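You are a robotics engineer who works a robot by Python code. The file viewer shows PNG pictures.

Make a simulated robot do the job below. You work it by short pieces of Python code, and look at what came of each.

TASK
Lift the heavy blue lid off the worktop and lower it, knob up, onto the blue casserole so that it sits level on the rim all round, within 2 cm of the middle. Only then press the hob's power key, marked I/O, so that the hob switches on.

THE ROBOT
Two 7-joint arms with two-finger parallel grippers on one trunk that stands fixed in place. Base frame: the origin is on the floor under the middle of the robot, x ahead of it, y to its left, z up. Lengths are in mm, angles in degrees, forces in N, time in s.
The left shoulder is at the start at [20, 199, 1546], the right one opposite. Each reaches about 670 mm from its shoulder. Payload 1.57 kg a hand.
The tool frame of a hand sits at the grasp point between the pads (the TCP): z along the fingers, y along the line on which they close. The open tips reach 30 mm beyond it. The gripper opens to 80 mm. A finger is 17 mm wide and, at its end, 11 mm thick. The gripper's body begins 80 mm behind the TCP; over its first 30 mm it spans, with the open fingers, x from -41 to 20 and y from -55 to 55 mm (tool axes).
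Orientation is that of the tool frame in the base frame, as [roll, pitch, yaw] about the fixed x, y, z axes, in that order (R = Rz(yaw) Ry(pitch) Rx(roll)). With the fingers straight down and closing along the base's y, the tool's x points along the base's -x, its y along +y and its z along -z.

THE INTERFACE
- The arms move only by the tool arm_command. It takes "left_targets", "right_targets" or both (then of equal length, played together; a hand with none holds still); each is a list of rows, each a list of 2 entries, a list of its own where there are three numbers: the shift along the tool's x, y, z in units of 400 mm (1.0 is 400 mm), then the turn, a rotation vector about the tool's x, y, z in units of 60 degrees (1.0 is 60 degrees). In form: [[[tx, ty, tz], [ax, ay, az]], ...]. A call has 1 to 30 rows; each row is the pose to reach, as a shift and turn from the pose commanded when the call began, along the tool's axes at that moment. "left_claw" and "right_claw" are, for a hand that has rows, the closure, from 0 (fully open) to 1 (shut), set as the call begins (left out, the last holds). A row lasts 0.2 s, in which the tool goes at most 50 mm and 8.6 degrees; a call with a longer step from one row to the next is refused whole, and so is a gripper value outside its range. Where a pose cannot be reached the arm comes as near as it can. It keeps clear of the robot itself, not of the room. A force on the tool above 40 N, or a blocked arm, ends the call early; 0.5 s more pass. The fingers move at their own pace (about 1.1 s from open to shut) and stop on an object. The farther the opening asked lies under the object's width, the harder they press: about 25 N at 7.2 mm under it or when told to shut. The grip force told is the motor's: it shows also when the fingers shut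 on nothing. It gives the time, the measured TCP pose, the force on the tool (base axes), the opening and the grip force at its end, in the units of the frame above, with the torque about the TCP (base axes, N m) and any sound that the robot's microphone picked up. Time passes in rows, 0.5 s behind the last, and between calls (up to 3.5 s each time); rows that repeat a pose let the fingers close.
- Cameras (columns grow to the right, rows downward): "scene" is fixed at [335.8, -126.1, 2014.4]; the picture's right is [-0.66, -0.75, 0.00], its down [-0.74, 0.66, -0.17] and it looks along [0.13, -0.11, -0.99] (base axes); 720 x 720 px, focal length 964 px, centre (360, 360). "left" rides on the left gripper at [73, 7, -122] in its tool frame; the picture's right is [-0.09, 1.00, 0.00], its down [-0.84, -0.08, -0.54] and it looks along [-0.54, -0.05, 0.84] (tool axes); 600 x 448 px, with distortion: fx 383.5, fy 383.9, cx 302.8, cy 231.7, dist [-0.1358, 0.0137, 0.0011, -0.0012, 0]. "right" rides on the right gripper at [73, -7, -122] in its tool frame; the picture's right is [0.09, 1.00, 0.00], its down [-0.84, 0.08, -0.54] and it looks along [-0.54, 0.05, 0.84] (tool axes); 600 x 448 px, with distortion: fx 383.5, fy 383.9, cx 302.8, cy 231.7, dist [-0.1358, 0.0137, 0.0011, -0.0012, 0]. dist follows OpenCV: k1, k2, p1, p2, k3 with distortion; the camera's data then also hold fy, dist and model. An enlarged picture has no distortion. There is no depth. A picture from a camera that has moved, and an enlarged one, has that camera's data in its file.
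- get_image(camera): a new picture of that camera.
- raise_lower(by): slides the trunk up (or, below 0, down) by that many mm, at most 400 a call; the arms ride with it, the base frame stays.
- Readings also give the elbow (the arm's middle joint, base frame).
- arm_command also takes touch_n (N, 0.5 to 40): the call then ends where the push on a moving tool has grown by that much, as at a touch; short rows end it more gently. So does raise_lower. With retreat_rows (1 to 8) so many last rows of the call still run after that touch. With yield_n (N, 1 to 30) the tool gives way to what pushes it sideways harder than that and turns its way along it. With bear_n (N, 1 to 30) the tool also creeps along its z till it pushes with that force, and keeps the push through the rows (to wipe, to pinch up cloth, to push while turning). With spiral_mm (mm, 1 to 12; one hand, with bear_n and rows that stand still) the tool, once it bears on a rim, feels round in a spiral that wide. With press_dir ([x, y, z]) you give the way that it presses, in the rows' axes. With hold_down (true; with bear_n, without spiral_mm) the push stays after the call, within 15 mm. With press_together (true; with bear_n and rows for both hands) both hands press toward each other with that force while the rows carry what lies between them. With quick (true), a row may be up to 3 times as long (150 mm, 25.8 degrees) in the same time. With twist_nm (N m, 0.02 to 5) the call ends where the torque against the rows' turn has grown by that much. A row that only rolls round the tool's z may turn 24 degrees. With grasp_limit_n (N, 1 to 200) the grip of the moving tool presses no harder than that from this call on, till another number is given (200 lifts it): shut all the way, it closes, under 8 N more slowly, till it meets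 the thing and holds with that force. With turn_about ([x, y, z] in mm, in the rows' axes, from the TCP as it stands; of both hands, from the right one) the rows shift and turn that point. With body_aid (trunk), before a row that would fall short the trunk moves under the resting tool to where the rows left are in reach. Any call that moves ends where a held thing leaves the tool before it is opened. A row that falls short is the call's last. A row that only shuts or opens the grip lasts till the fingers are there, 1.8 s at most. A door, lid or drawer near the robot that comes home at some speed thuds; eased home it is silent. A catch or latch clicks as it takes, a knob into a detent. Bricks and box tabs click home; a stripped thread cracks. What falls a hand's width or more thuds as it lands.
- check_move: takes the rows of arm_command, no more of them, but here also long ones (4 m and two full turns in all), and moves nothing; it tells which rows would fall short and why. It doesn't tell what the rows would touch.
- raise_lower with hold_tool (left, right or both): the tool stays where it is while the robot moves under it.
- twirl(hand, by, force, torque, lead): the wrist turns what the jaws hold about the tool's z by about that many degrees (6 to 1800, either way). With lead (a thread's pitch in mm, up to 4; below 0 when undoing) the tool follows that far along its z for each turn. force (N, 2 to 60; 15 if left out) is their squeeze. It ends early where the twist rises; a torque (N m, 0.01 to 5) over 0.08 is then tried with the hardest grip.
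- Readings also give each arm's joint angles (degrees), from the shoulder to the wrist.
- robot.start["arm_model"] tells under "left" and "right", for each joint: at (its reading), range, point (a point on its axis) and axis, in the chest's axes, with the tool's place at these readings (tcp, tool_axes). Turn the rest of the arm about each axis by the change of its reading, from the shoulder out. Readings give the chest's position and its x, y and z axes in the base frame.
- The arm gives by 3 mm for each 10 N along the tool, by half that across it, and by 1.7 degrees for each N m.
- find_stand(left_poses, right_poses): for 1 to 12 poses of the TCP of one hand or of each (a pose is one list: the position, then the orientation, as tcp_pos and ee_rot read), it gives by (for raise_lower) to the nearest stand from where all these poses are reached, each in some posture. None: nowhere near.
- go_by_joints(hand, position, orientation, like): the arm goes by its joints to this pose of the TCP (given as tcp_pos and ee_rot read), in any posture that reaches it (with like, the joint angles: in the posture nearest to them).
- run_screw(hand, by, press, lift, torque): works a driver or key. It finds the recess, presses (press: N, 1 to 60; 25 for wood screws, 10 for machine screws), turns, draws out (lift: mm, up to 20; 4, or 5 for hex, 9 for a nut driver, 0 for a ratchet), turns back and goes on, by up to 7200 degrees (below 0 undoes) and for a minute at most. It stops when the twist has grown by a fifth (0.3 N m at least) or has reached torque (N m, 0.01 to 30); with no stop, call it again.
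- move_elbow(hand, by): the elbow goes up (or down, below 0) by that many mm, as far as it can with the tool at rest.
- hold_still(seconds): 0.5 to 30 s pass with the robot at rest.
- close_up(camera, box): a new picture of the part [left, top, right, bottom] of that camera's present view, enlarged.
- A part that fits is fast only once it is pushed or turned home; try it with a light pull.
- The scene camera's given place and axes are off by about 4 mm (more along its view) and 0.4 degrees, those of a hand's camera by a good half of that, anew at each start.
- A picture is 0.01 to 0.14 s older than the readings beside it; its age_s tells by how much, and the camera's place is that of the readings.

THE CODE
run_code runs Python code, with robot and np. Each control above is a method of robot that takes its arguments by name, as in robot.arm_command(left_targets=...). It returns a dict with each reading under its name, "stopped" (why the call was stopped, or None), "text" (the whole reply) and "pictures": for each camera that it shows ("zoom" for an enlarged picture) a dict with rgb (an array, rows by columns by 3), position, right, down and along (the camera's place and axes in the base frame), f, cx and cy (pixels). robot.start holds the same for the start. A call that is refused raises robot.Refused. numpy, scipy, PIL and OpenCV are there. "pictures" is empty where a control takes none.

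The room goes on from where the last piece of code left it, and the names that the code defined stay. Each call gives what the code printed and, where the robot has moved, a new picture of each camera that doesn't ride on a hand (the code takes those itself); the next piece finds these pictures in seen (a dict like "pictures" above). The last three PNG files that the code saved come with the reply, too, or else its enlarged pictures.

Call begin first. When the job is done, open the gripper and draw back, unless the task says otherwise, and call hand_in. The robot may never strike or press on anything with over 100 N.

Request:
begin()

```text
The code runs in /workdir/runs/start0.
time_s: 0.0
left_tcp_pos: [398.0, 293.5, 1259.3]
left_ee_rot: [-179.9, 0.1, 179.9]
left_force: [-0.2, 0.2, 0.2]
left_ft_torque: [0.01, -0.02, -0.03]
left_finger_gap: 80.1
left_grip_force: 0.1
left_joint angles: [62.6, 47.5, -63.2, 75.2, 71.0, -90.9, 23.2]
left_elbow: [183.5, 357.4, 1474.0]
right_tcp_pos: [238.5, -254.3, 1181.8]
right_ee_rot: [-180.0, 0.0, -179.9]
right_force: [-1.1, 0.1, 0.1]
right_ft_torque: [0.01, -0.02, -0.01]
right_finger_gap: 80.2
right_grip_force: 0.0
right_joint angles: [-1.2, 42.1, -15.1, 120.7, 41.0, -102.2, 31.3]
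right_elbow: [40.2, -354.0, 1361.3]
trunk travel left (down, up): [-921.0, 319.0]
chest position: [-0.3, -0.7, 1546.4]
chest axes: [[1.0, 0.0, 0.0], [0.0, 1.0, 0.0], [0.0, 0.0, 1.0]]
at 0 s; pictures: scene
```

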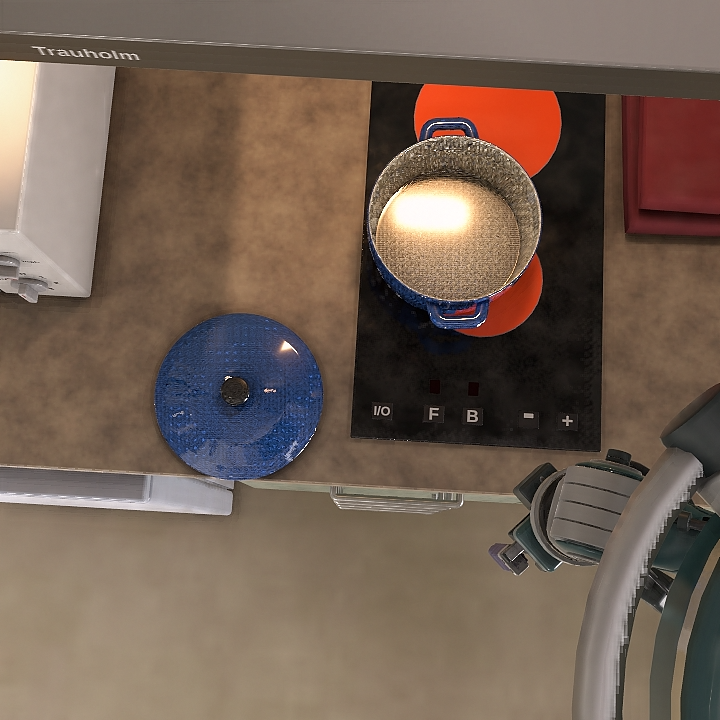

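```python
import json
from PIL import Image
for k,v in robot.start.items():
    if k!='pictures': print(k, v)
sc=robot.start['pictures']['scene']
print({k:v for k,v in sc.items() if k!='rgb'})
for c in ['left','right']:
    r=robot.get_image(camera=c)
    p=r['pictures'][c]
    print({k:v for k,v in p.items() if k!='rgb'})
    Image.fromarray(p['rgb']).save(f'{c}0.png')
```

```text
stopped None
text time_s: 0.0
left_tcp_pos: [398.0, 293.5, 1259.3]
left_ee_rot: [-179.9, 0.1, 179.9]
left_force: [-0.2, 0.2, 0.2]
left_ft_torque: [0.01, -0.02, -0.03]
left_finger_gap: 80.1
left_grip_force: 0.1
left_joint angles: [62.6, 47.5, -63.2, 75.2, 71.0, -90.9, 23.2]
left_elbow: [183.5, 357.4, 1474.0]
right_tcp_pos: [238.5, -254.3, 1181.8]
right_ee_rot: [-180.0, 0.0, -179.9]
right_force: [-1.1, 0.1, 0.1]
right_ft_torque: [0.01, -0.02, -0.01]
right_finger_gap: 80.2
right_grip_force: 0.0
right_joint angles: [-1.2, 42.1, -15.1, 120.7, 41.0, -102.2, 31.3]
right_elbow: [40.2, -354.0, 1361.3]
trunk travel left (down, up): [-921.0, 319.0]
chest position: [-0.3, -0.7, 1546.4]
chest axes: [[1.0, 0.0, 0.0], [0.0, 1.0, 0.0], [0.0, 0.0, 1.0]]
time_s 0.0
left_tcp_pos [398.0, 293.5, 1259.3]
left_ee_rot [-179.9, 0.1, 179.9]
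left_force [-0.2, 0.2, 0.2]
left_ft_torque [0.01, -0.02, -0.03]
left_finger_gap 80.1
left_grip_force 0.1
left_joint angles [62.6, 47.5, -63.2, 75.2, 71.0, -90.9, 23.2]
left_elbow [183.5, 357.4, 1474.0]
right_tcp_pos [238.5, -254.3, 1181.8]
right_ee_rot [-180.0, 0.0, -179.9]
right_force [-1.1, 0.1, 0.1]
right_ft_torque [0.01, -0.02, -0.01]
right_finger_gap 80.2
right_grip_force 0.0
right_joint angles [-1.2, 42.1, -15.1, 120.7, 41.0, -102.2, 31.3]
right_elbow [40.2, -354.0, 1361.3]
trunk travel left (down, up) [-921.0, 319.0]
chest position [-0.3, -0.7, 1546.4]
chest axes [[1.0, 0.0, 0.0], [0.0, 1.0, 0.0], [0.0, 0.0, 1.0]]
arm_model {'left': {'at': [62.64, 47.5, -63.16, 75.17, 71.01, -90.91, 23.21], 'range': [[-66.0, 170.0], [-23.0, 147.0], [-147.0, 147.0], [2.0, 144.0], [-164.0, 164.0], [-115.0, 115.0], [-172.0, 172.0]], 'point': [[20.0, 137.8, 0.0], [20.0, 198.9, 0.0], [63.1, 251.8, -22.3], [184.3, 359.5, -71.7], [259.1, 354.4, -79.1], [397.1, 295.2, -76.7], [397.1, 295.2, -131.7]], 'axis': [[0.0, -1.0, 0.0], [0.4596, 0.0, 0.8881], [-0.6, -0.7373, 0.3105], [-0.1143, -0.3051, -0.9454], [-0.919, 0.394, -0.016], [-0.3941, -0.9191, 0.0001], [-0.0001, 0.0001, 1.0]], 'slides': [False, False, False, False, False, False, False], 'tcp': [397.1, 295.2, -286.7], 'tool_axes': [[-1.0, 0.0001, -0.0001], [0.0001, 1.0, -0.0001], [0.0001, -0.0001, -1.0]]}, 'right': {'at': [-1.21, 42.14, -15.12, 120.72, 41.03, -102.18, 31.32], 'range': [[-66.0, 170.0], [-23.0, 147.0], [-147.0, 147.0], [2.0, 144.0], [-164.0, 164.0], [-115.0, 115.0], [-172.0, 172.0]], 'point': [[20.0, -137.8, 0.0], [20.0, -198.9, 0.0], [18.9, -247.1, -53.2], [41.5, -354.4, -182.4], [112.9, -330.9, -186.8], [238.2, -254.5, -155.2], [238.2, -254.5, -210.2]], 'axis': [[0.0, -1.0, 0.0], [-0.9998, 0.0, 0.0211], [-0.0156, -0.671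, -0.7413], [0.2744, -0.7158, 0.6421], [0.8345, 0.5091, 0.2108], [0.5207, -0.8538, 0.0006], [0.0001, -0.0007, -1.0]], 'slides': [False, False, False, False, False, False, False], 'tcp': [238.3, -254.6, -365.2], 'tool_axes': [[-1.0, -0.0009, -0.0001], [-0.0009, 1.0, -0.0007], [0.0001, -0.0007, -1.0]]}}
{'position': array([ 335.8, -126.1, 2014.4]), 'right': array([-0.6647, -0.7471,  0.    ]), 'down': array([-0.7362,  0.6551, -0.1697]), 'along': array([ 0.1268, -0.1128, -0.9855]), 'f': 964.2, 'cx': 360.0, 'cy': 360.0, 'age_s': 0.058}
{'position': array([ 324.6,  301.3, 1380.8]), 'right': array([ 9.330e-02,  9.956e-01, -7.000e-04]), 'down': array([ 0.837 , -0.078 ,  0.5416]), 'along': array([ 0.5392, -0.0511, -0.8406]), 'f': 383.5, 'cx': 302.8, 'cy': 231.7, 'fy': 383.9, 'dist': array([-0.1358,  0.0137,  0.0011, -0.0012,  0.    ]), 'model': 'radial', 'age_s': 0.042}
{'position': array([ 164.5, -261.1, 1303.4]), 'right': array([-9.430e-02,  9.956e-01,  3.000e-04]), 'down': array([0.8357, 0.0789, 0.5435]), 'along': array([ 0.541 ,  0.0515, -0.8394]), 'f': 383.5, 'cx': 302.8, 'cy': 231.7, 'fy': 383.9, 'dist': array([-0.1358,  0.0137,  0.0011, -0.0012,  0.    ]), 'model': 'radial', 'age_s': 0.021}
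at 0 s; pictures: left0.png, right0.png
```

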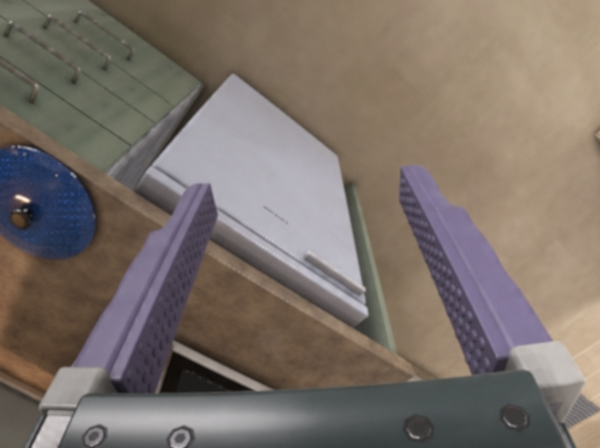

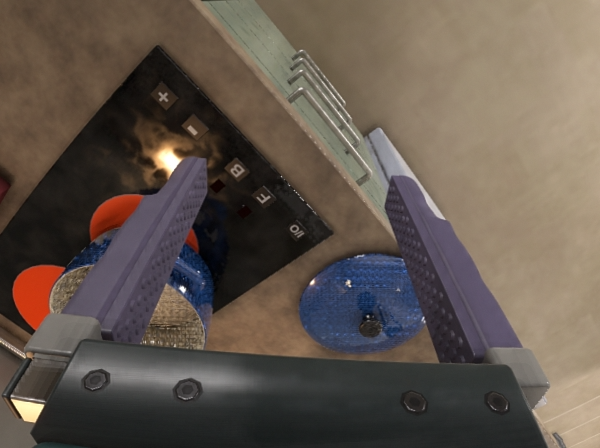

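```python
import cv2
from scipy.spatial.transform import Rotation as Rot
from scipy.optimize import least_squares
np.set_printoptions(precision=2, suppress=True, linewidth=150)
def Kof(p): return np.array([[p['f'],0,p['cx']],[0,p.get('fy',p['f']),p['cy']],[0,0,1.]])
def Dof(p): return np.array(p['dist'],float) if p.get('dist') is not None else np.zeros(5)
def Rof(p):
    M=np.array([p['right'],p['down'],p['along']],float)
    U,S,Vt=np.linalg.svd(M); return U@Vt
def ray(p,uv):
    x=cv2.undistortPointsIter(np.array([[uv]],float),Kof(p),Dof(p),None,None,(3,100,1e-10))[0,0]
    d=Rof(p).T@np.array([x[0],x[1],1.]); return np.array(p['position'],float), d/np.linalg.norm(d)
def onz(p,uv,z):
    o,d=ray(p,uv); return o+d*(z-o[2])/d[2]
def proj(p,P):
    P=np.atleast_2d(P).astype(float)
    Q=(P-np.array(p['position']))@Rof(p).T
    uv,_=cv2.projectPoints(Q,np.zeros(3),np.zeros(3),Kof(p),Dof(p)); return uv[:,0]
def tri(obs):
    A=np.zeros((3,3));b=np.zeros(3);rs=[ray(p,uv) for p,uv in obs]
    for o,d in rs:
        M=np.eye(3)-np.outer(d,d);A+=M;b+=M@o
    X=np.linalg.solve(A,b)
    return X,[round(float(np.linalg.norm(np.cross(X-o,d))),1) for o,d in rs]
def pic(c): return robot.get_image(camera=c)['pictures'][c]
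def zoom(c,box,name=None):
    r=robot.close_up(camera=c,box=box); p=r['pictures']['zoom']
    if name: Image.fromarray(p['rgb']).save(name)
    return p
S0=sc; L0=pic('left'); R0=pic('right')
print('knob',tri([(S0,(234,390)),(L0,(21,217)),(R0,(371,326))]))
print('IO',tri([(S0,(381.5,411)),(R0,(297,231))]))
print('F',tri([(S0,(433.5,414)),(R0,(264,198))]))
print('plus',tri([(S0,(567.5,421)),(R0,(164,97))]))
print('corner',tri([(S0,(351,437)),(R0,(333,233))]))
print('corner2',tri([(S0,(600,451)),(R0,(159,45))]))
z1=zoom('scene',[140,295,340,495],'z1.png')
z2=zoom('scene',[340,105,570,345],'z2.png')
z3=zoom('right',[280,230,450,380],'z3.png')
print({k:v for k,v in z1.items() if k!='rgb'}, z1['rgb'].shape)
```

```text
knob (array([ 543.38, -126.46,  939.55]), [6.0, 1.8, 4.9])
IO (array([ 418.75, -237.92,  905.43]), [6.2, 6.2])
F (array([ 375.44, -280.11,  908.65]), [6.1, 6.1])
plus (array([ 265.45, -385.13,  922.5 ]), [4.7, 4.7])
corner (array([ 420.98, -192.07,  898.88]), [6.6, 6.6])
corner2 (array([ 216.24, -388.14,  921.97]), [3.8, 3.8])
{'position': array([ 335.8, -126.1, 2014.4]), 'right': array([-0.66, -0.75,  0.  ]), 'down': array([-0.74,  0.66, -0.17]), 'along': array([ 0.13, -0.11, -0.99]), 'f': 3471.2, 'cx': 792.0, 'cy': 234.0, 'age_s': 0.058} (720, 720, 3)
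at 0 s; pictures: z1.png, z2.png, z3.png
```

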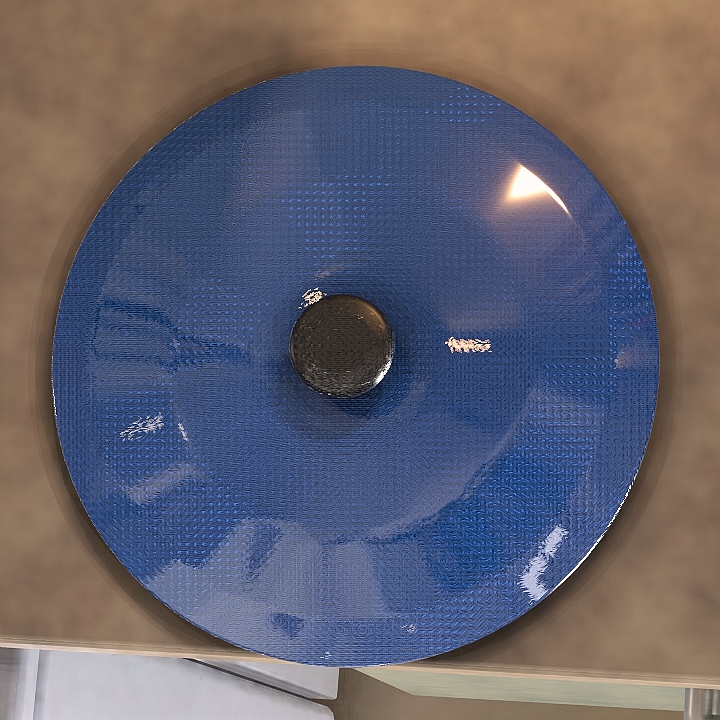

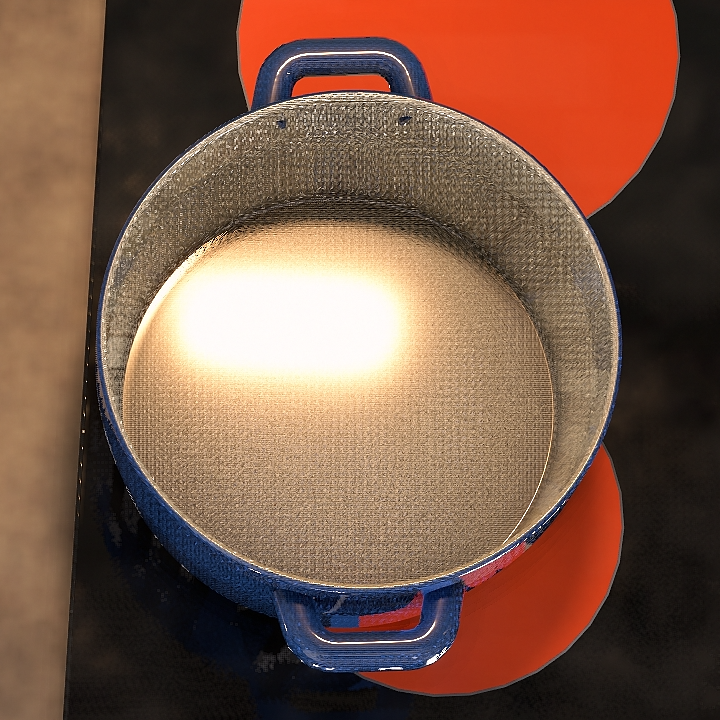

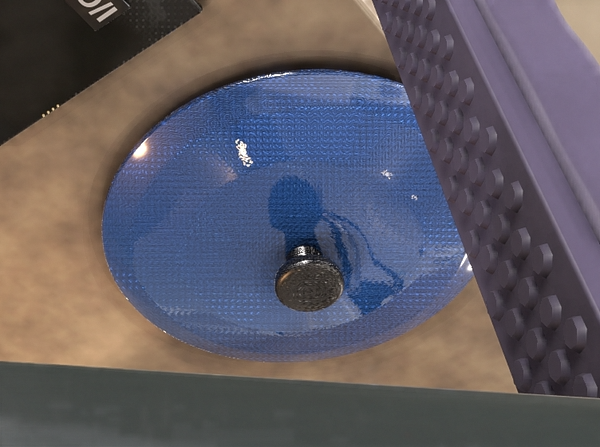

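```python
def Rm(rpy): return Rot.from_euler('xyz',rpy,degrees=True).as_matrix()
def rpy(R): return Rot.from_matrix(R).as_euler('xyz',degrees=True)
for z in [980,1000,1020]:
    pts=np.array([onz(z2,uv,z) for uv in [(98,345),(621,345),(360,90),(360,596)]])
    print(z,pts.mean(0),np.linalg.norm(pts[0]-pts[1]),np.linalg.norm(pts[2]-pts[3]))
for z in [905,915]:
    pts=np.array([onz(z1,uv,z) for uv in [(52,368),(659,368),(356,66),(356,667)]])
    print('lid',z,pts.mean(0),np.linalg.norm(pts[0]-pts[1]),np.linalg.norm(pts[2]-pts[3]))
print('knob', onz(z1,(342,345),945), np.linalg.norm(onz(z1,(290,345),945)-onz(z1,(394,345),945)))
for uv in [(0,465),(240,480),(520,492)]: print('edge',onz(S0,uv,900))
for z in [1450,1550,1650]:
    print('hood',onz(S0,(0,60),z),onz(S0,(720,98),z))
def Rtool(az,tilt,flip=False):
    # fingers lean 'tilt' deg from straight down toward azimuth az; y horizontal
    a=np.radians(az);t=np.radians(tilt)
    z=np.array([np.cos(a)*np.sin(t),np.sin(a)*np.sin(t),-np.cos(t)])
    y=np.array([-np.sin(a),np.cos(a),0.])
    if flip:y=-y
    return np.column_stack([np.cross(y,z),y,z])
print(rpy(Rtool(0,0)),rpy(Rtool(0,0,True)))
for flip in [False,True]:
  for tilt in [0,20,30,40,50,60,75,90]:
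    P=[[543,-126,935,*rpy(Rtool(5,tilt,flip))],[543,-126,1080,*rpy(Rtool(5,tilt,flip))],[535,-400,1080,*rpy(Rtool(-20,tilt,flip))],[535,-400,1030,*rpy(Rtool(-20,tilt,flip))]]
    try:
        r=robot.find_stand(right_poses=[[float(x) for x in p] for p in P]); print(flip,tilt,r['text'])
    except robot.Refused as e: print('ref',e)
```

```text
980 [ 517.78 -429.88  980.  ] 194.63831666096414 196.10590668077637
1000 [ 514.26 -424.   1000.  ] 190.87500814083722 192.31422248354562
1020 [ 510.74 -418.13 1020.  ] 187.1116996207104 188.52253828631476
lid 905 [ 539.97 -119.59  905.  ] 195.55404659694696 195.28927638818425
lid 915 [ 538.13 -119.65  915.  ] 193.79134561806694 193.52896201655832
knob [ 540.23 -120.71  945.  ] 32.33374902310807
edge [663.03 137.49 900.  ]
edge [466.32 -57.79 900.  ]
edge [ 242.66 -288.6   900.  ]
hood [ 701.33 -148.91 1450.  ] [ 383.06 -468.41 1450.  ]
hood [ 636.57 -144.87 1550.  ] [ 374.69 -407.76 1550.  ]
hood [ 571.8  -140.83 1650.  ] [ 366.31 -347.11 1650.  ]
[180.   0. 180.] [180.   0.   0.]
False 0 by: None
False 20 by: None
False 30 by: None
False 40 by: -300.0
False 50 by: -400.0
False 60 by: -400.0
False 75 by: -400.0
solution.py:74: UserWarning: Gimbal lock detected. Setting third angle to zero since it is not possible to uniquely determine all angles.
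False 90 by: -500.0
True 0 by: None
True 20 by: None
True 30 by: None
True 40 by: -300.0
True 50 by: -400.0
True 60 by: -400.0
True 75 by: -400.0
True 90 by: -500.0
at 0 s; pictures: scene
```

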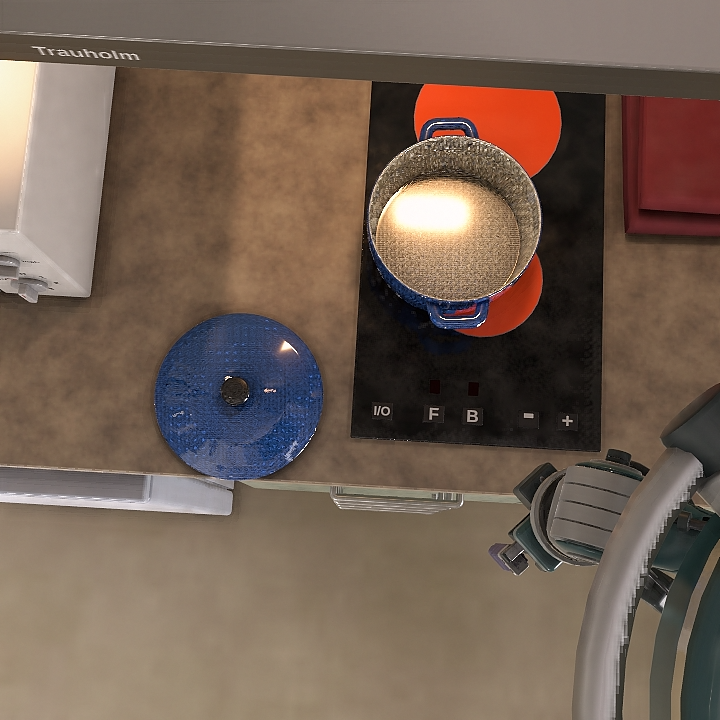

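```python
ST={}
def upd(r):
    for k,v in r.items():
        if k not in('pictures','text'): ST[k]=v
    return r
upd(robot.start)
def pose(h='right'): return np.array(ST[h+'_tcp_pos'],float),Rm(ST[h+'_ee_rot'])
def rows_to(p1,R1,h='right',step=30.,astep=6.,hold=1,ease=True,nmin=1):
    p0,R0_=pose(h)
    if R1 is None: R1=R0_
    t=R0_.T@(np.array(p1,float)-p0); rv=Rot.from_matrix(R0_.T@R1).as_rotvec(degrees=True)
    k=1.57 if ease else 1
    n=int(max(nmin,np.ceil(k*np.linalg.norm(t)/step),np.ceil(k*np.linalg.norm(rv)/astep)))
    n=min(n,30-hold)
    s=np.arange(1,n+1)/n
    if ease: s=(1-np.cos(np.pi*s))/2
    rows=[[(t*a/400).tolist(),(rv*a/60).tolist()] for a in s]
    return rows+[rows[-1]]*hold
def show(r,h='right'):
    print('t',r.get('time_s'),'stop',r.get('stopped'),'| pos',r.get(h+'_tcp_pos'),'rot',r.get(h+'_ee_rot'),'F',r.get(h+'_force'),'T',r.get(h+'_ft_torque'),'gap',r.get(h+'_finger_gap'),'grip',r.get(h+'_grip_force'),'elbow',r.get(h+'_elbow'),'q',r.get(h+'_joint angles'))
    for l in r['text'].split('\n'):
        if not l.startswith(('left_','right_','time_s','chest','trunk')): print('   ',l)
def move(p1,R1=None,h='right',step=30.,astep=6.,hold=1,ease=True,nmin=1,**kw):
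    rows=rows_to(p1,R1,h,step,astep,hold,ease,nmin)
    r=upd(robot.arm_command(**{h+'_targets':rows},**kw)); show(r,h); return r
def chk(p1,R1=None,h='right',**kw):
    r=robot.check_move(**{h+'_targets':rows_to(p1,R1,h,**kw)}); print(r['text'])
chk([400,-220,1180],Rtool(0,25))
r=move([400,-220,1180],Rtool(0,25))
r=upd(robot.raise_lower(by=-150,hold_tool='right')); show(r); print(r['text'])
R1=pic('right'); Image.fromarray(R1['rgb']).save('r.png')
```

```text
every row is in reach
t 2.4 stop None | pos [400.2, -220.1, 1179.0] rot [-179.9, 25.1, -179.9] F [-0.1, 0.1, -0.7] T [0.02, -0.04, 0.01] gap 80.2 grip 0.0 elbow [106.5, -305.7, 1347.3] q [17.1, 28.8, -24.8, 98.2, 22.4, -78.5, 26.1]
    right joints allow a turn about the tool's z of: [150.0, -270.0]
t 5.2 stop None | pos [398.8, -220.1, 1179.7] rot [-179.9, 25.2, -179.9] F [-0.1, 0.4, -0.5] T [0.01, 0.01, 0.01] gap 80.2 grip 0.1 elbow [158.4, -312.3, 1236.4] q [34.4, 30.8, -18.8, 114.9, 34.4, -110.3, 29.7]
time_s: 5.2
left_tcp_pos: [396.2, 295.2, 1110.8]
left_ee_rot: [-179.9, 0.1, 179.9]
left_force: [-0.3, 0.7, -1.1]
left_ft_torque: [0.01, -0.03, -0.01]
left_finger_gap: 80.1
left_grip_force: 0.1
left_joint angles: [62.7, 47.5, -63.2, 75.3, 71.1, -91.0, 23.3]
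left_elbow: [185.8, 360.2, 1325.8]
right_tcp_pos: [398.8, -220.1, 1179.7]
right_ee_rot: [-179.9, 25.2, -179.9]
right_force: [-0.1, 0.4, -0.5]
right_ft_torque: [0.01, 0.01, 0.01]
right_finger_gap: 80.2
right_grip_force: 0.1
right_joint angles: [34.4, 30.8, -18.8, 114.9, 34.4, -110.3, 29.7]
right_elbow: [158.4, -312.3, 1236.4]
trunk travel left (down, up): [-771.0, 469.0]
chest position: [0.6, 0.3, 1395.8]
chest axes: [[1.0, 0.0, 0.0001], [0.0, 1.0, 0.0], [-0.0001, 0.0, 1.0]]
at 5 s; pictures: scene, r.png
```

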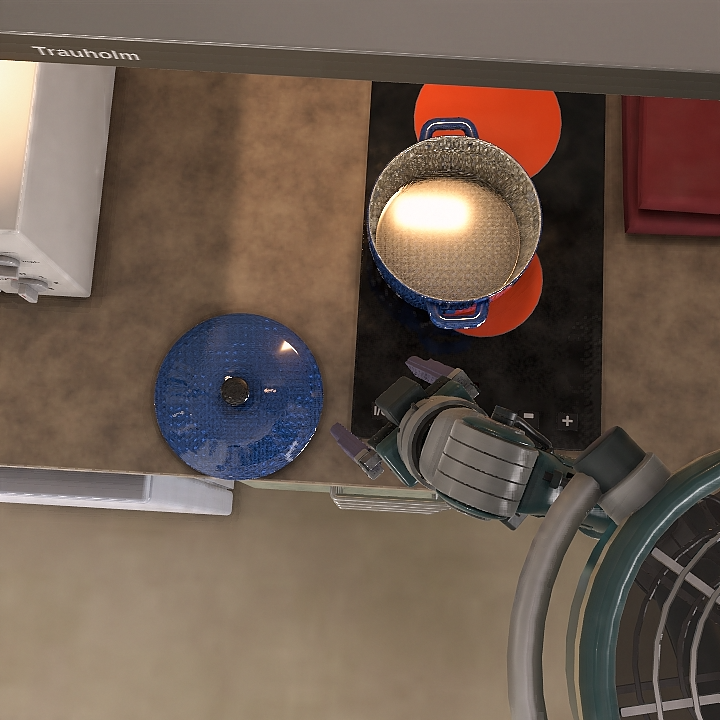

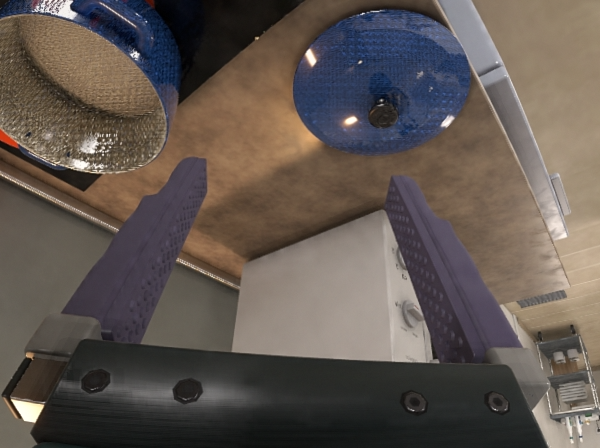

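```python
V={}
V['a']=R1
def chkmove(p,R,**kw):
    t=robot.check_move(right_targets=rows_to(p,R))['text']
    if 'every row is in reach' not in t: print(t); raise Exception('not reach')
    return move(p,R,**kw)
r=chkmove([410,-360,1130],Rtool(-25,15))
V['b']=pic('right'); Image.fromarray(V['b']['rgb']).save('b.png')
r=chkmove([400,-270,1080],Rtool(-35,25))
V['c']=pic('right'); Image.fromarray(V['c']['rgb']).save('c.png')
```

```text
t 7.2 stop None | pos [409.9, -360.6, 1127.0] rot [179.8, 14.8, 154.9] F [0.8, -0.2, 0.2] T [0.02, -0.03, 0.02] gap 80.2 grip 0.0 elbow [148.5, -353.3, 1265.3] q [36.8, 42.1, -16.2, 85.4, 39.2, -99.6, 32.3]
    right joints allow a turn about the tool's z of: [210.0, -220.0]
t 8.8 stop None | pos [401.0, -270.3, 1081.1] rot [-179.9, 24.8, 145.0] F [0.5, -0.1, -0.2] T [-0.01, -0.02, 0.0] gap 80.2 grip 0.1 elbow [135.6, -313.1, 1213.8] q [25.9, 30.5, -25.8, 101.2, 17.1, -98.1, 59.2]
    right joints allow a turn about the tool's z of: [160.0, -270.0]
at 9 s; pictures: scene, b.png, c.png
```

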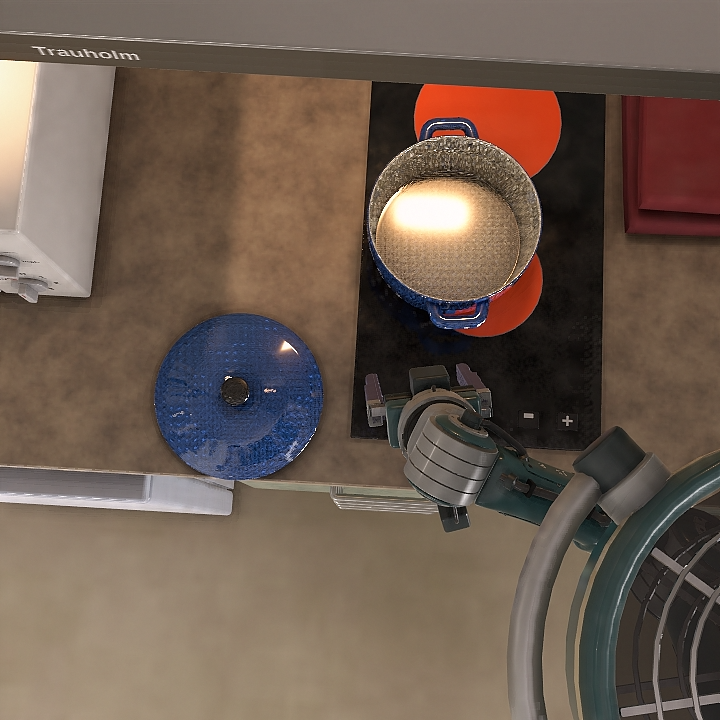

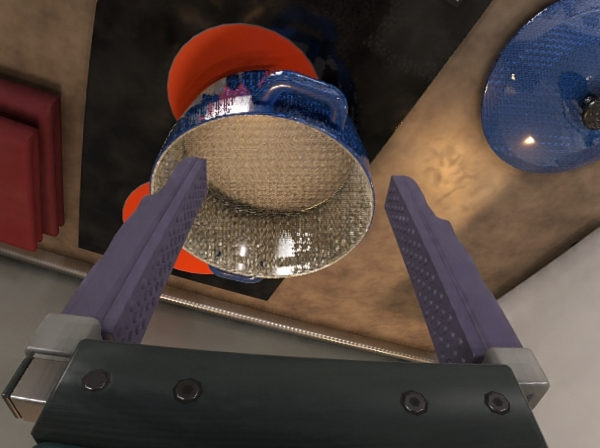

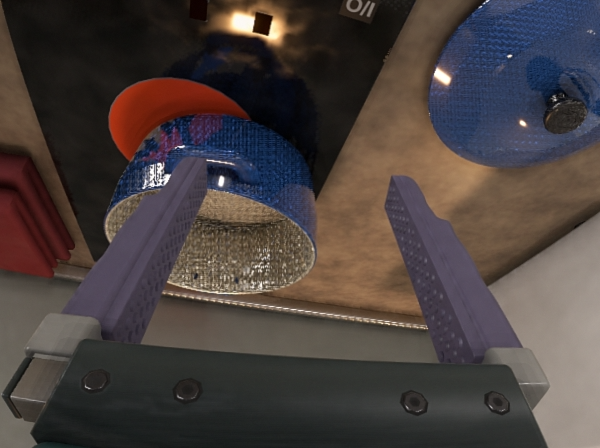

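```python
r=chkmove([440,-140,1040],Rtool(5,35))
V['d']=pic('right'); Image.fromarray(V['d']['rgb']).save('d.png')
r=upd(robot.raise_lower(by=-130,hold_tool='right')); show(r); print(r['left_tcp_pos'],r['chest position'])
r=chkmove([480,-130,985],Rtool(5,45))
V['e']=pic('right'); Image.fromarray(V['e']['rgb']).save('e.png')
uv=proj(V['e'],[543,-126,935])[0]; print(uv)
V['ez']=zoom('right',[int(uv[0]-67),int(uv[1]-50),int(uv[0]+67),int(uv[1]+50)],'ez.png')
```

```text
t 11.4 stop None | pos [439.8, -140.6, 1040.8] rot [-179.4, 35.2, -174.6] F [0.4, 0.2, 0.1] T [-0.02, -0.02, -0.01] gap 80.2 grip 0.0 elbow [139.3, -276.2, 1203.4] q [26.8, 23.9, -42.1, 93.2, 14.2, -69.5, 37.1]
    right joints allow a turn about the tool's z of: [140.0, -290.0]
t 13.9 stop None | pos [438.4, -140.7, 1042.1] rot [-179.4, 35.1, -174.7] F [-0.2, 0.0, -0.4] T [-0.02, 0.01, -0.01] gap 80.2 grip 0.1 elbow [179.1, -288.4, 1109.7] q [40.2, 25.9, -37.4, 109.8, 25.7, -95.4, 37.7]
[398.1, 295.0, 979.3] [-1.3, -0.4, 1267.9]
t 15.3 stop None | pos [480.7, -129.8, 982.7] rot [179.9, 45.0, -175.1] F [0.0, -0.3, -0.2] T [0.02, -0.03, 0.0] gap 80.2 grip 0.0 elbow [159.0, -279.5, 1089.8] q [33.5, 23.2, -41.4, 96.4, 12.5, -70.2, 38.4]
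    right joints allow a turn about the tool's z of: [130.0, -280.0]
[297.38 162.86]
at 15 s; pictures: scene, d.png, e.png, ez.png
```

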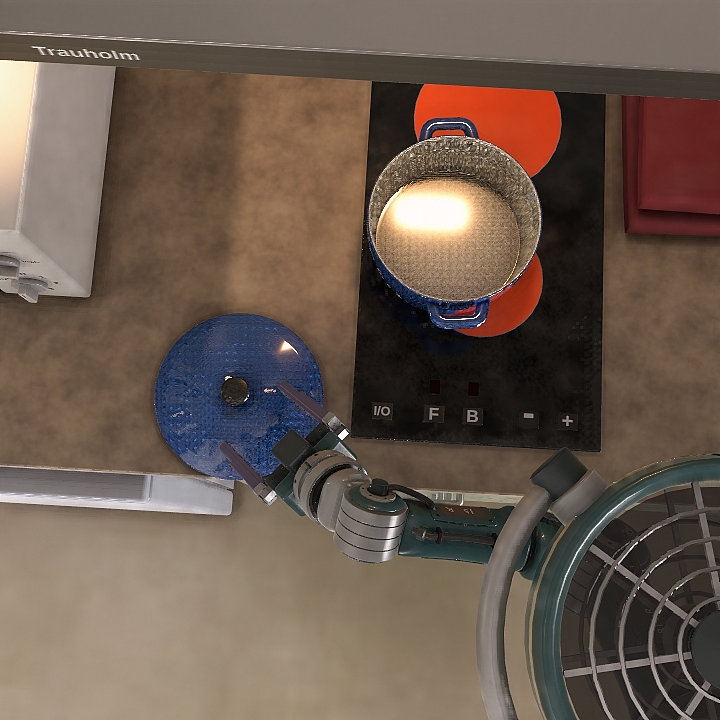

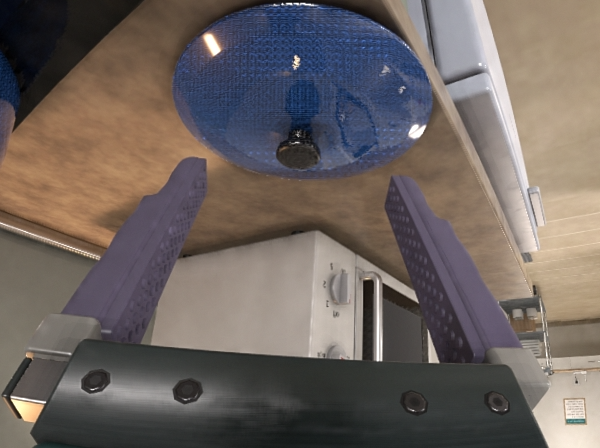

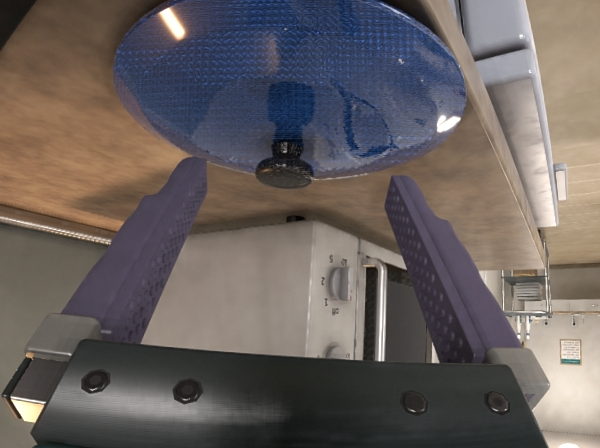

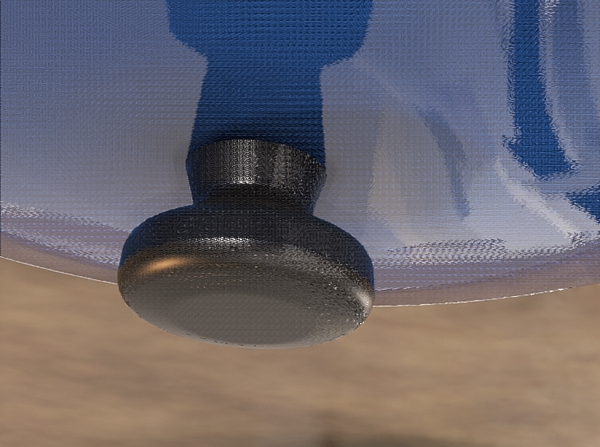

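```python
print('knob top',tri([(V['a'],(382,116)),(V['d'],(297,154)),(V['ez'],(245,304)),(V['c'],(565,117)),(z3,(309,287))]))
def crop(p,box,s,name,pts=None,grid=20):
    im=Image.fromarray(p['rgb']).crop(box).resize(((box[2]-box[0])*s,(box[3]-box[1])*s),Image.BICUBIC)
    a=np.array(im)
    if pts is not None:
        for P,col in pts:
            for u,v in proj(p,P):
                cv2.circle(a,(int(round((u+.5-box[0])*s)),int(round((v+.5-box[1])*s))),1,col,-1)
    Image.fromarray(a).save(name)
def circ(c,r,n=90):
    t=np.linspace(0,2*np.pi,n,endpoint=False); return np.array(c,float)+np.column_stack([r*np.cos(t),r*np.sin(t),0*t])
crop(V['b'],(130,50,400,300),4,'b.png')
crop(V['a'],(0,0,200,200),4,'a.png')
crop(V['c'],(90,100,340,310),4,'c.png')
```

```text
knob top (array([ 543.01, -133.78,  944.41]), [1.7, 0.9, 1.8, 1.6, 0.9])
at 15 s; pictures: b.png, a.png, c.png
```

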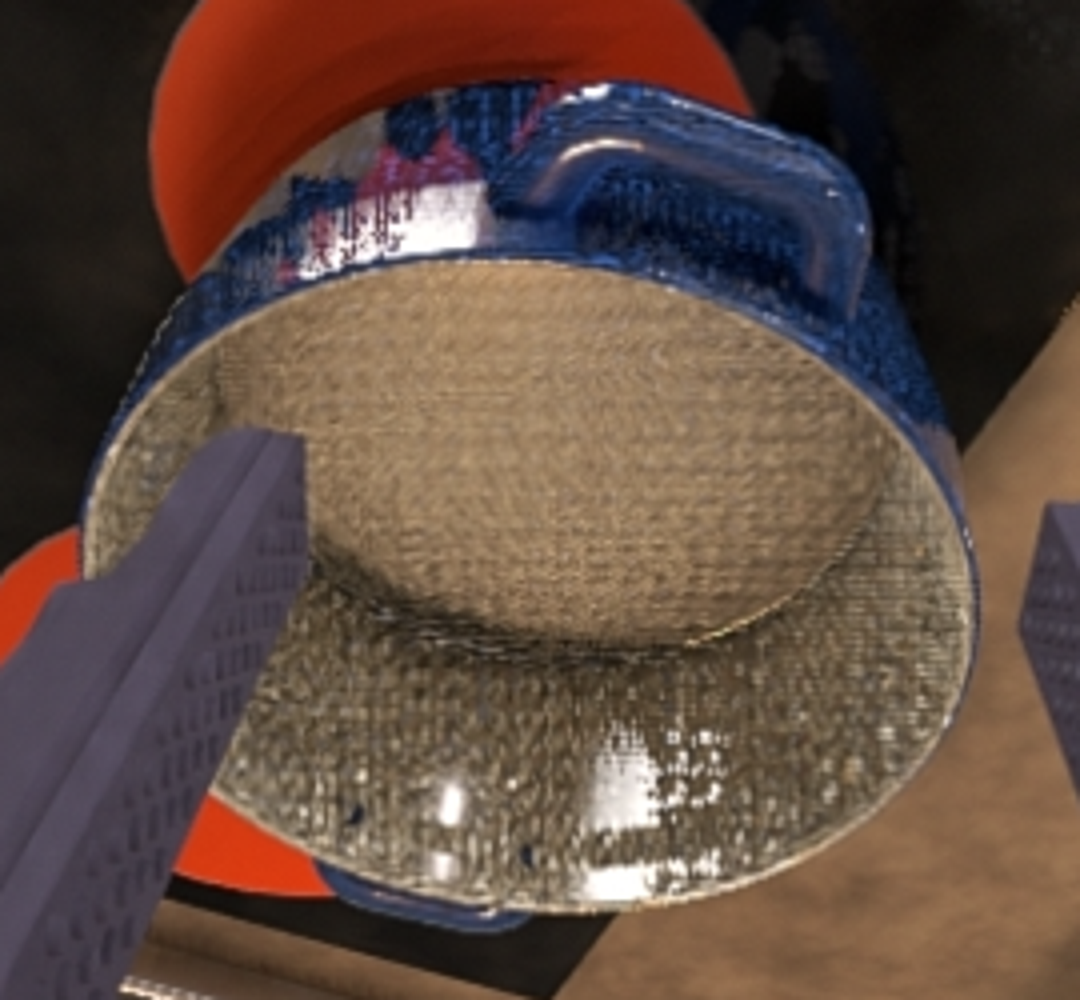

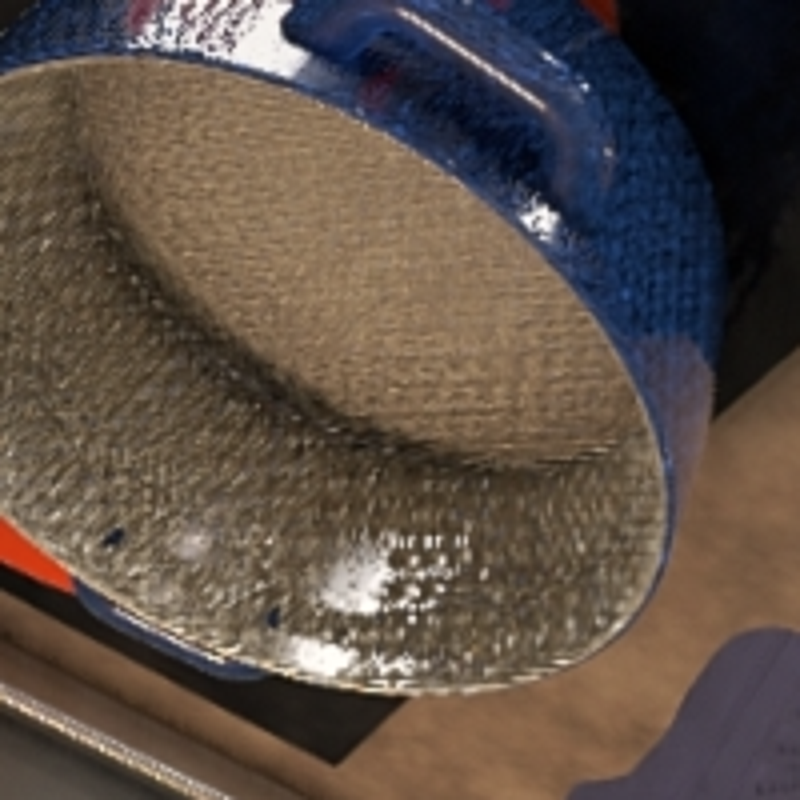

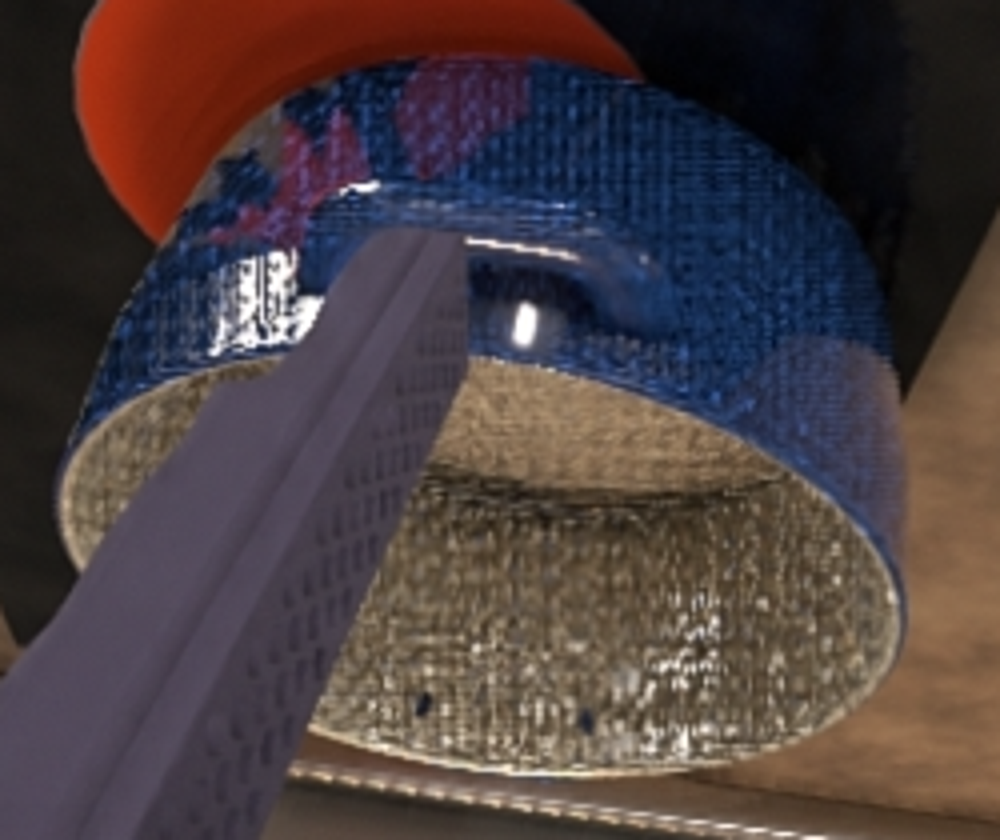

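```python
def unc(pts,box,s): return [((u)/s+box[0]-.5,(v)/s+box[1]-.5) for u,v in pts]
rim={'b':unc([(87,510),(130,418),(220,330),(330,278),(460,259),(600,268),(720,305),(830,368),(920,458),(972,580),(950,715),(870,815),(750,882),(600,911),(450,900),(310,850),(215,795)],(130,50),4),
 'a':unc([(0,72),(120,55),(250,72),(400,140),(520,230),(620,360),(667,500),(640,610),(560,672),(450,693),(300,678),(150,620),(10,525)],(0,0),4),
 'c':unc([(60,500),(100,425),(200,370),(500,360),(620,385),(750,442),(850,520),(900,620),(860,695),(760,752),(600,776),(450,766),(320,730)],(90,100),4)}
def circres(p,pts,c,r):
    C=proj(p,circ(c,r,720)); out=[]
    for q in pts:
        d=np.linalg.norm(C-q,axis=1); i=d.argmin(); t=C[(i+1)%720]-C[i-1]; t/=np.linalg.norm(t)
        e=np.array(q)-C[i]; out.append(t[0]*e[1]-t[1]*e[0])
    return np.array(out)
f=least_squares(lambda x:np.concatenate([circres(V[k],rim[k],x[:3],x[3]) for k in rim]),[515,-430,1000,95],diff_step=1e-4)
print('pot',f.x,np.std(f.fun))
for k in rim:
    g=least_squares(lambda x:circres(V[k],rim[k],x[:3],f.x[3]),f.x[:3],diff_step=1e-4); print(k,g.x,np.std(g.fun))
POT=f.x
crop(V['d'],(160,0,450,200),3,'d.png',[(circ([543,-134,908],97),(255,255,0))])
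crop(V['a'],(280,0,490,170),4,'a.png',[(circ([543,-134,908],97),(255,255,0))])
crop(V['e'],(100,0,480,200),3,'e.png',[(circ([543,-134,908],97),(255,255,0))])
```

```text
pot [ 521.69 -443.43  990.86   96.46] 0.9267175609536838
b [ 522.03 -443.56  990.1 ] 0.33453076088020206
a [ 522.66 -442.13  991.48] 0.35131155413682275
c [ 520.44 -444.38  990.73] 0.4649464060150965
at 15 s; pictures: d.png, a.png, e.png
```

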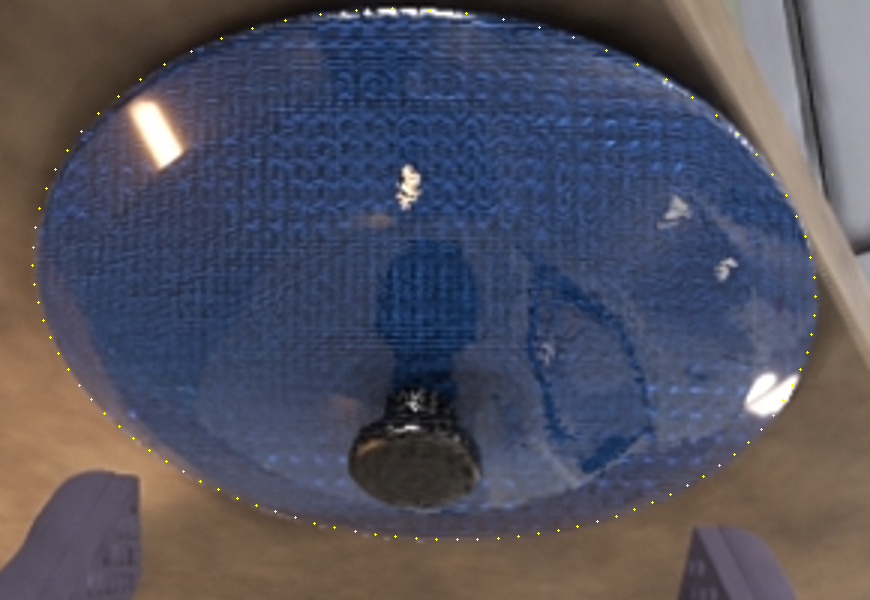

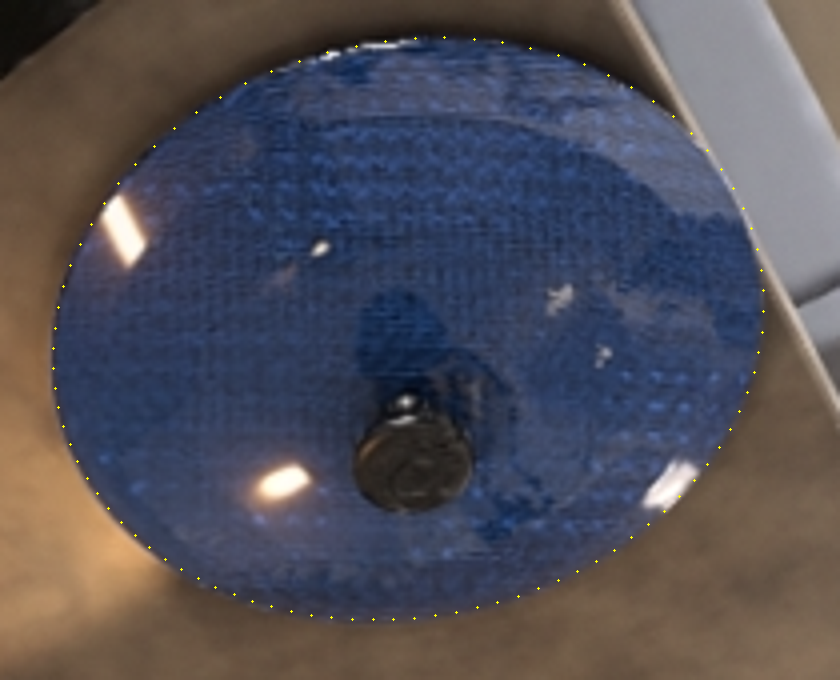

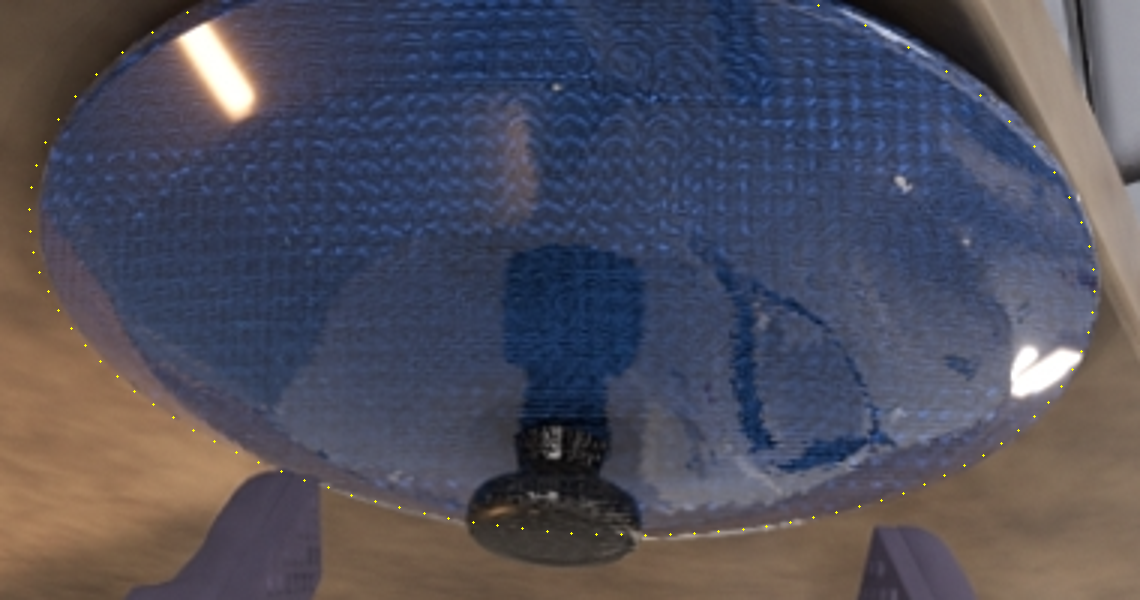

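```python
p,R=pose()
tips=np.array([[sx*8.5,sy*40.1,30] for sy in(-1,1) for sx in (1,-1)])
print(proj(V['e'],p+tips@R.T))
zl=zoom('right',[165,140,245,200]); zr=zoom('right',[365,160,445,220])
def draw(pz,sets,name):
    a=pz['rgb'].copy()
    for P,col in sets:
        for u,v in proj(pz,P):
            if abs(u)<5000 and abs(v)<5000: cv2.circle(a,(int(round(u)),int(round(v))),2,col,-1)
    if name: Image.fromarray(a).save(name)
    return a
A=draw(zl,[(p+tips@R.T,(255,255,0))],None);B=draw(zr,[(p+tips@R.T,(255,255,0))],None)
Image.fromarray(np.hstack([A,B])).save('tips.png')
kx,ky=543,-132.5
draw(V['ez'],[(circ([kx,ky,941],16.4,40),(255,255,0)),(circ([kx,ky,936],16.4,40),(0,255,0)),(circ([kx,ky,924],9.2,30),(255,0,0))],'ez.png')
```

```text
[[210.44 157.91]
 [211.57 193.24]
 [394.86 173.54]
 [387.08 207.32]]
at 15 s; pictures: tips.png, ez.png
```

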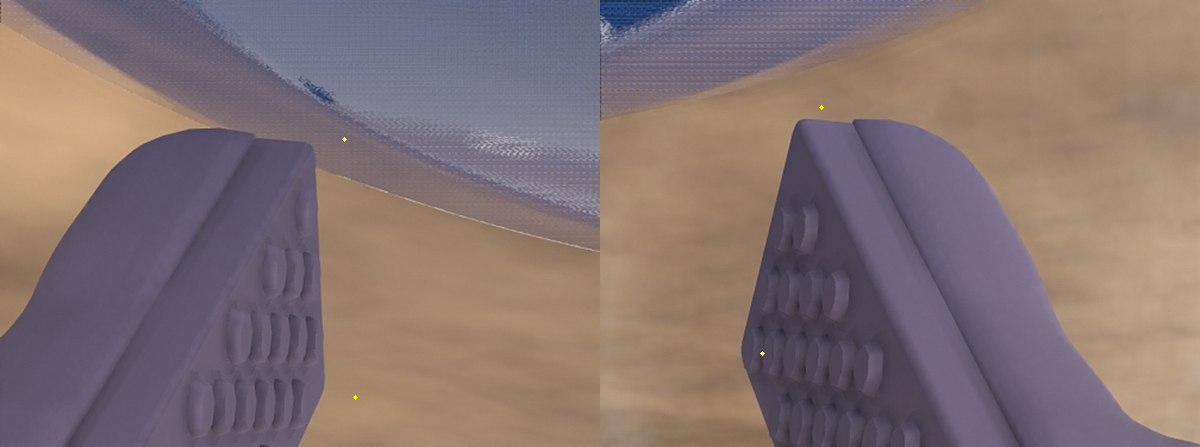

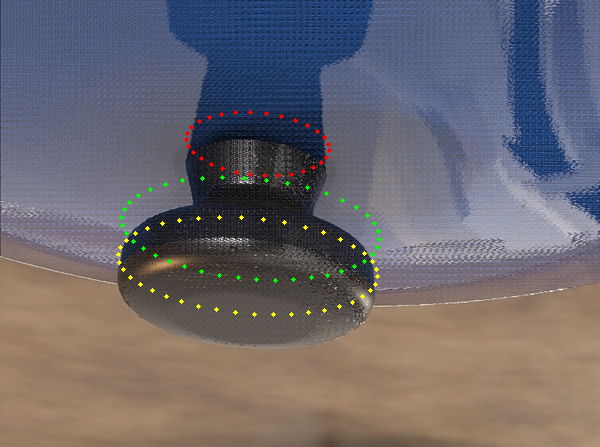

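```python
Rg=Rtool(5,45)
K=np.array([543.5,-131.5,941.5])
Pg=K-16*Rg[:,2]; print(Pg)
r=move(Pg+[0,0,22],Rg,step=15,right_claw=0.37,hold=3)
V['f']=pic('right'); Image.fromarray(V['f']['rgb']).save('f.png')
uv=proj(V['f'],K+[0,0,5])[0]
V['fz']=zoom('right',[int(uv[0]-100),int(uv[1]-65),int(uv[0]+100),int(uv[1]+85)],'fz.png')
V['fs']=zoom('scene',[174,330,294,450],'fs.png')
```

```text
[ 532.23 -132.49  952.81]
t 17.2 stop None | pos [532.7, -131.5, 975.8] rot [179.9, 45.0, -175.1] F [0.5, 0.0, -0.5] T [0.0, -0.03, 0.01] gap 50.0 grip 0.1 elbow [191.9, -252.9, 1107.4] q [42.1, 17.0, -41.4, 75.5, 15.6, -60.5, 32.3]
    right joints allow a turn about the tool's z of: [150.0, -280.0]
at 17 s; pictures: scene, f.png, fz.png, fs.png
```

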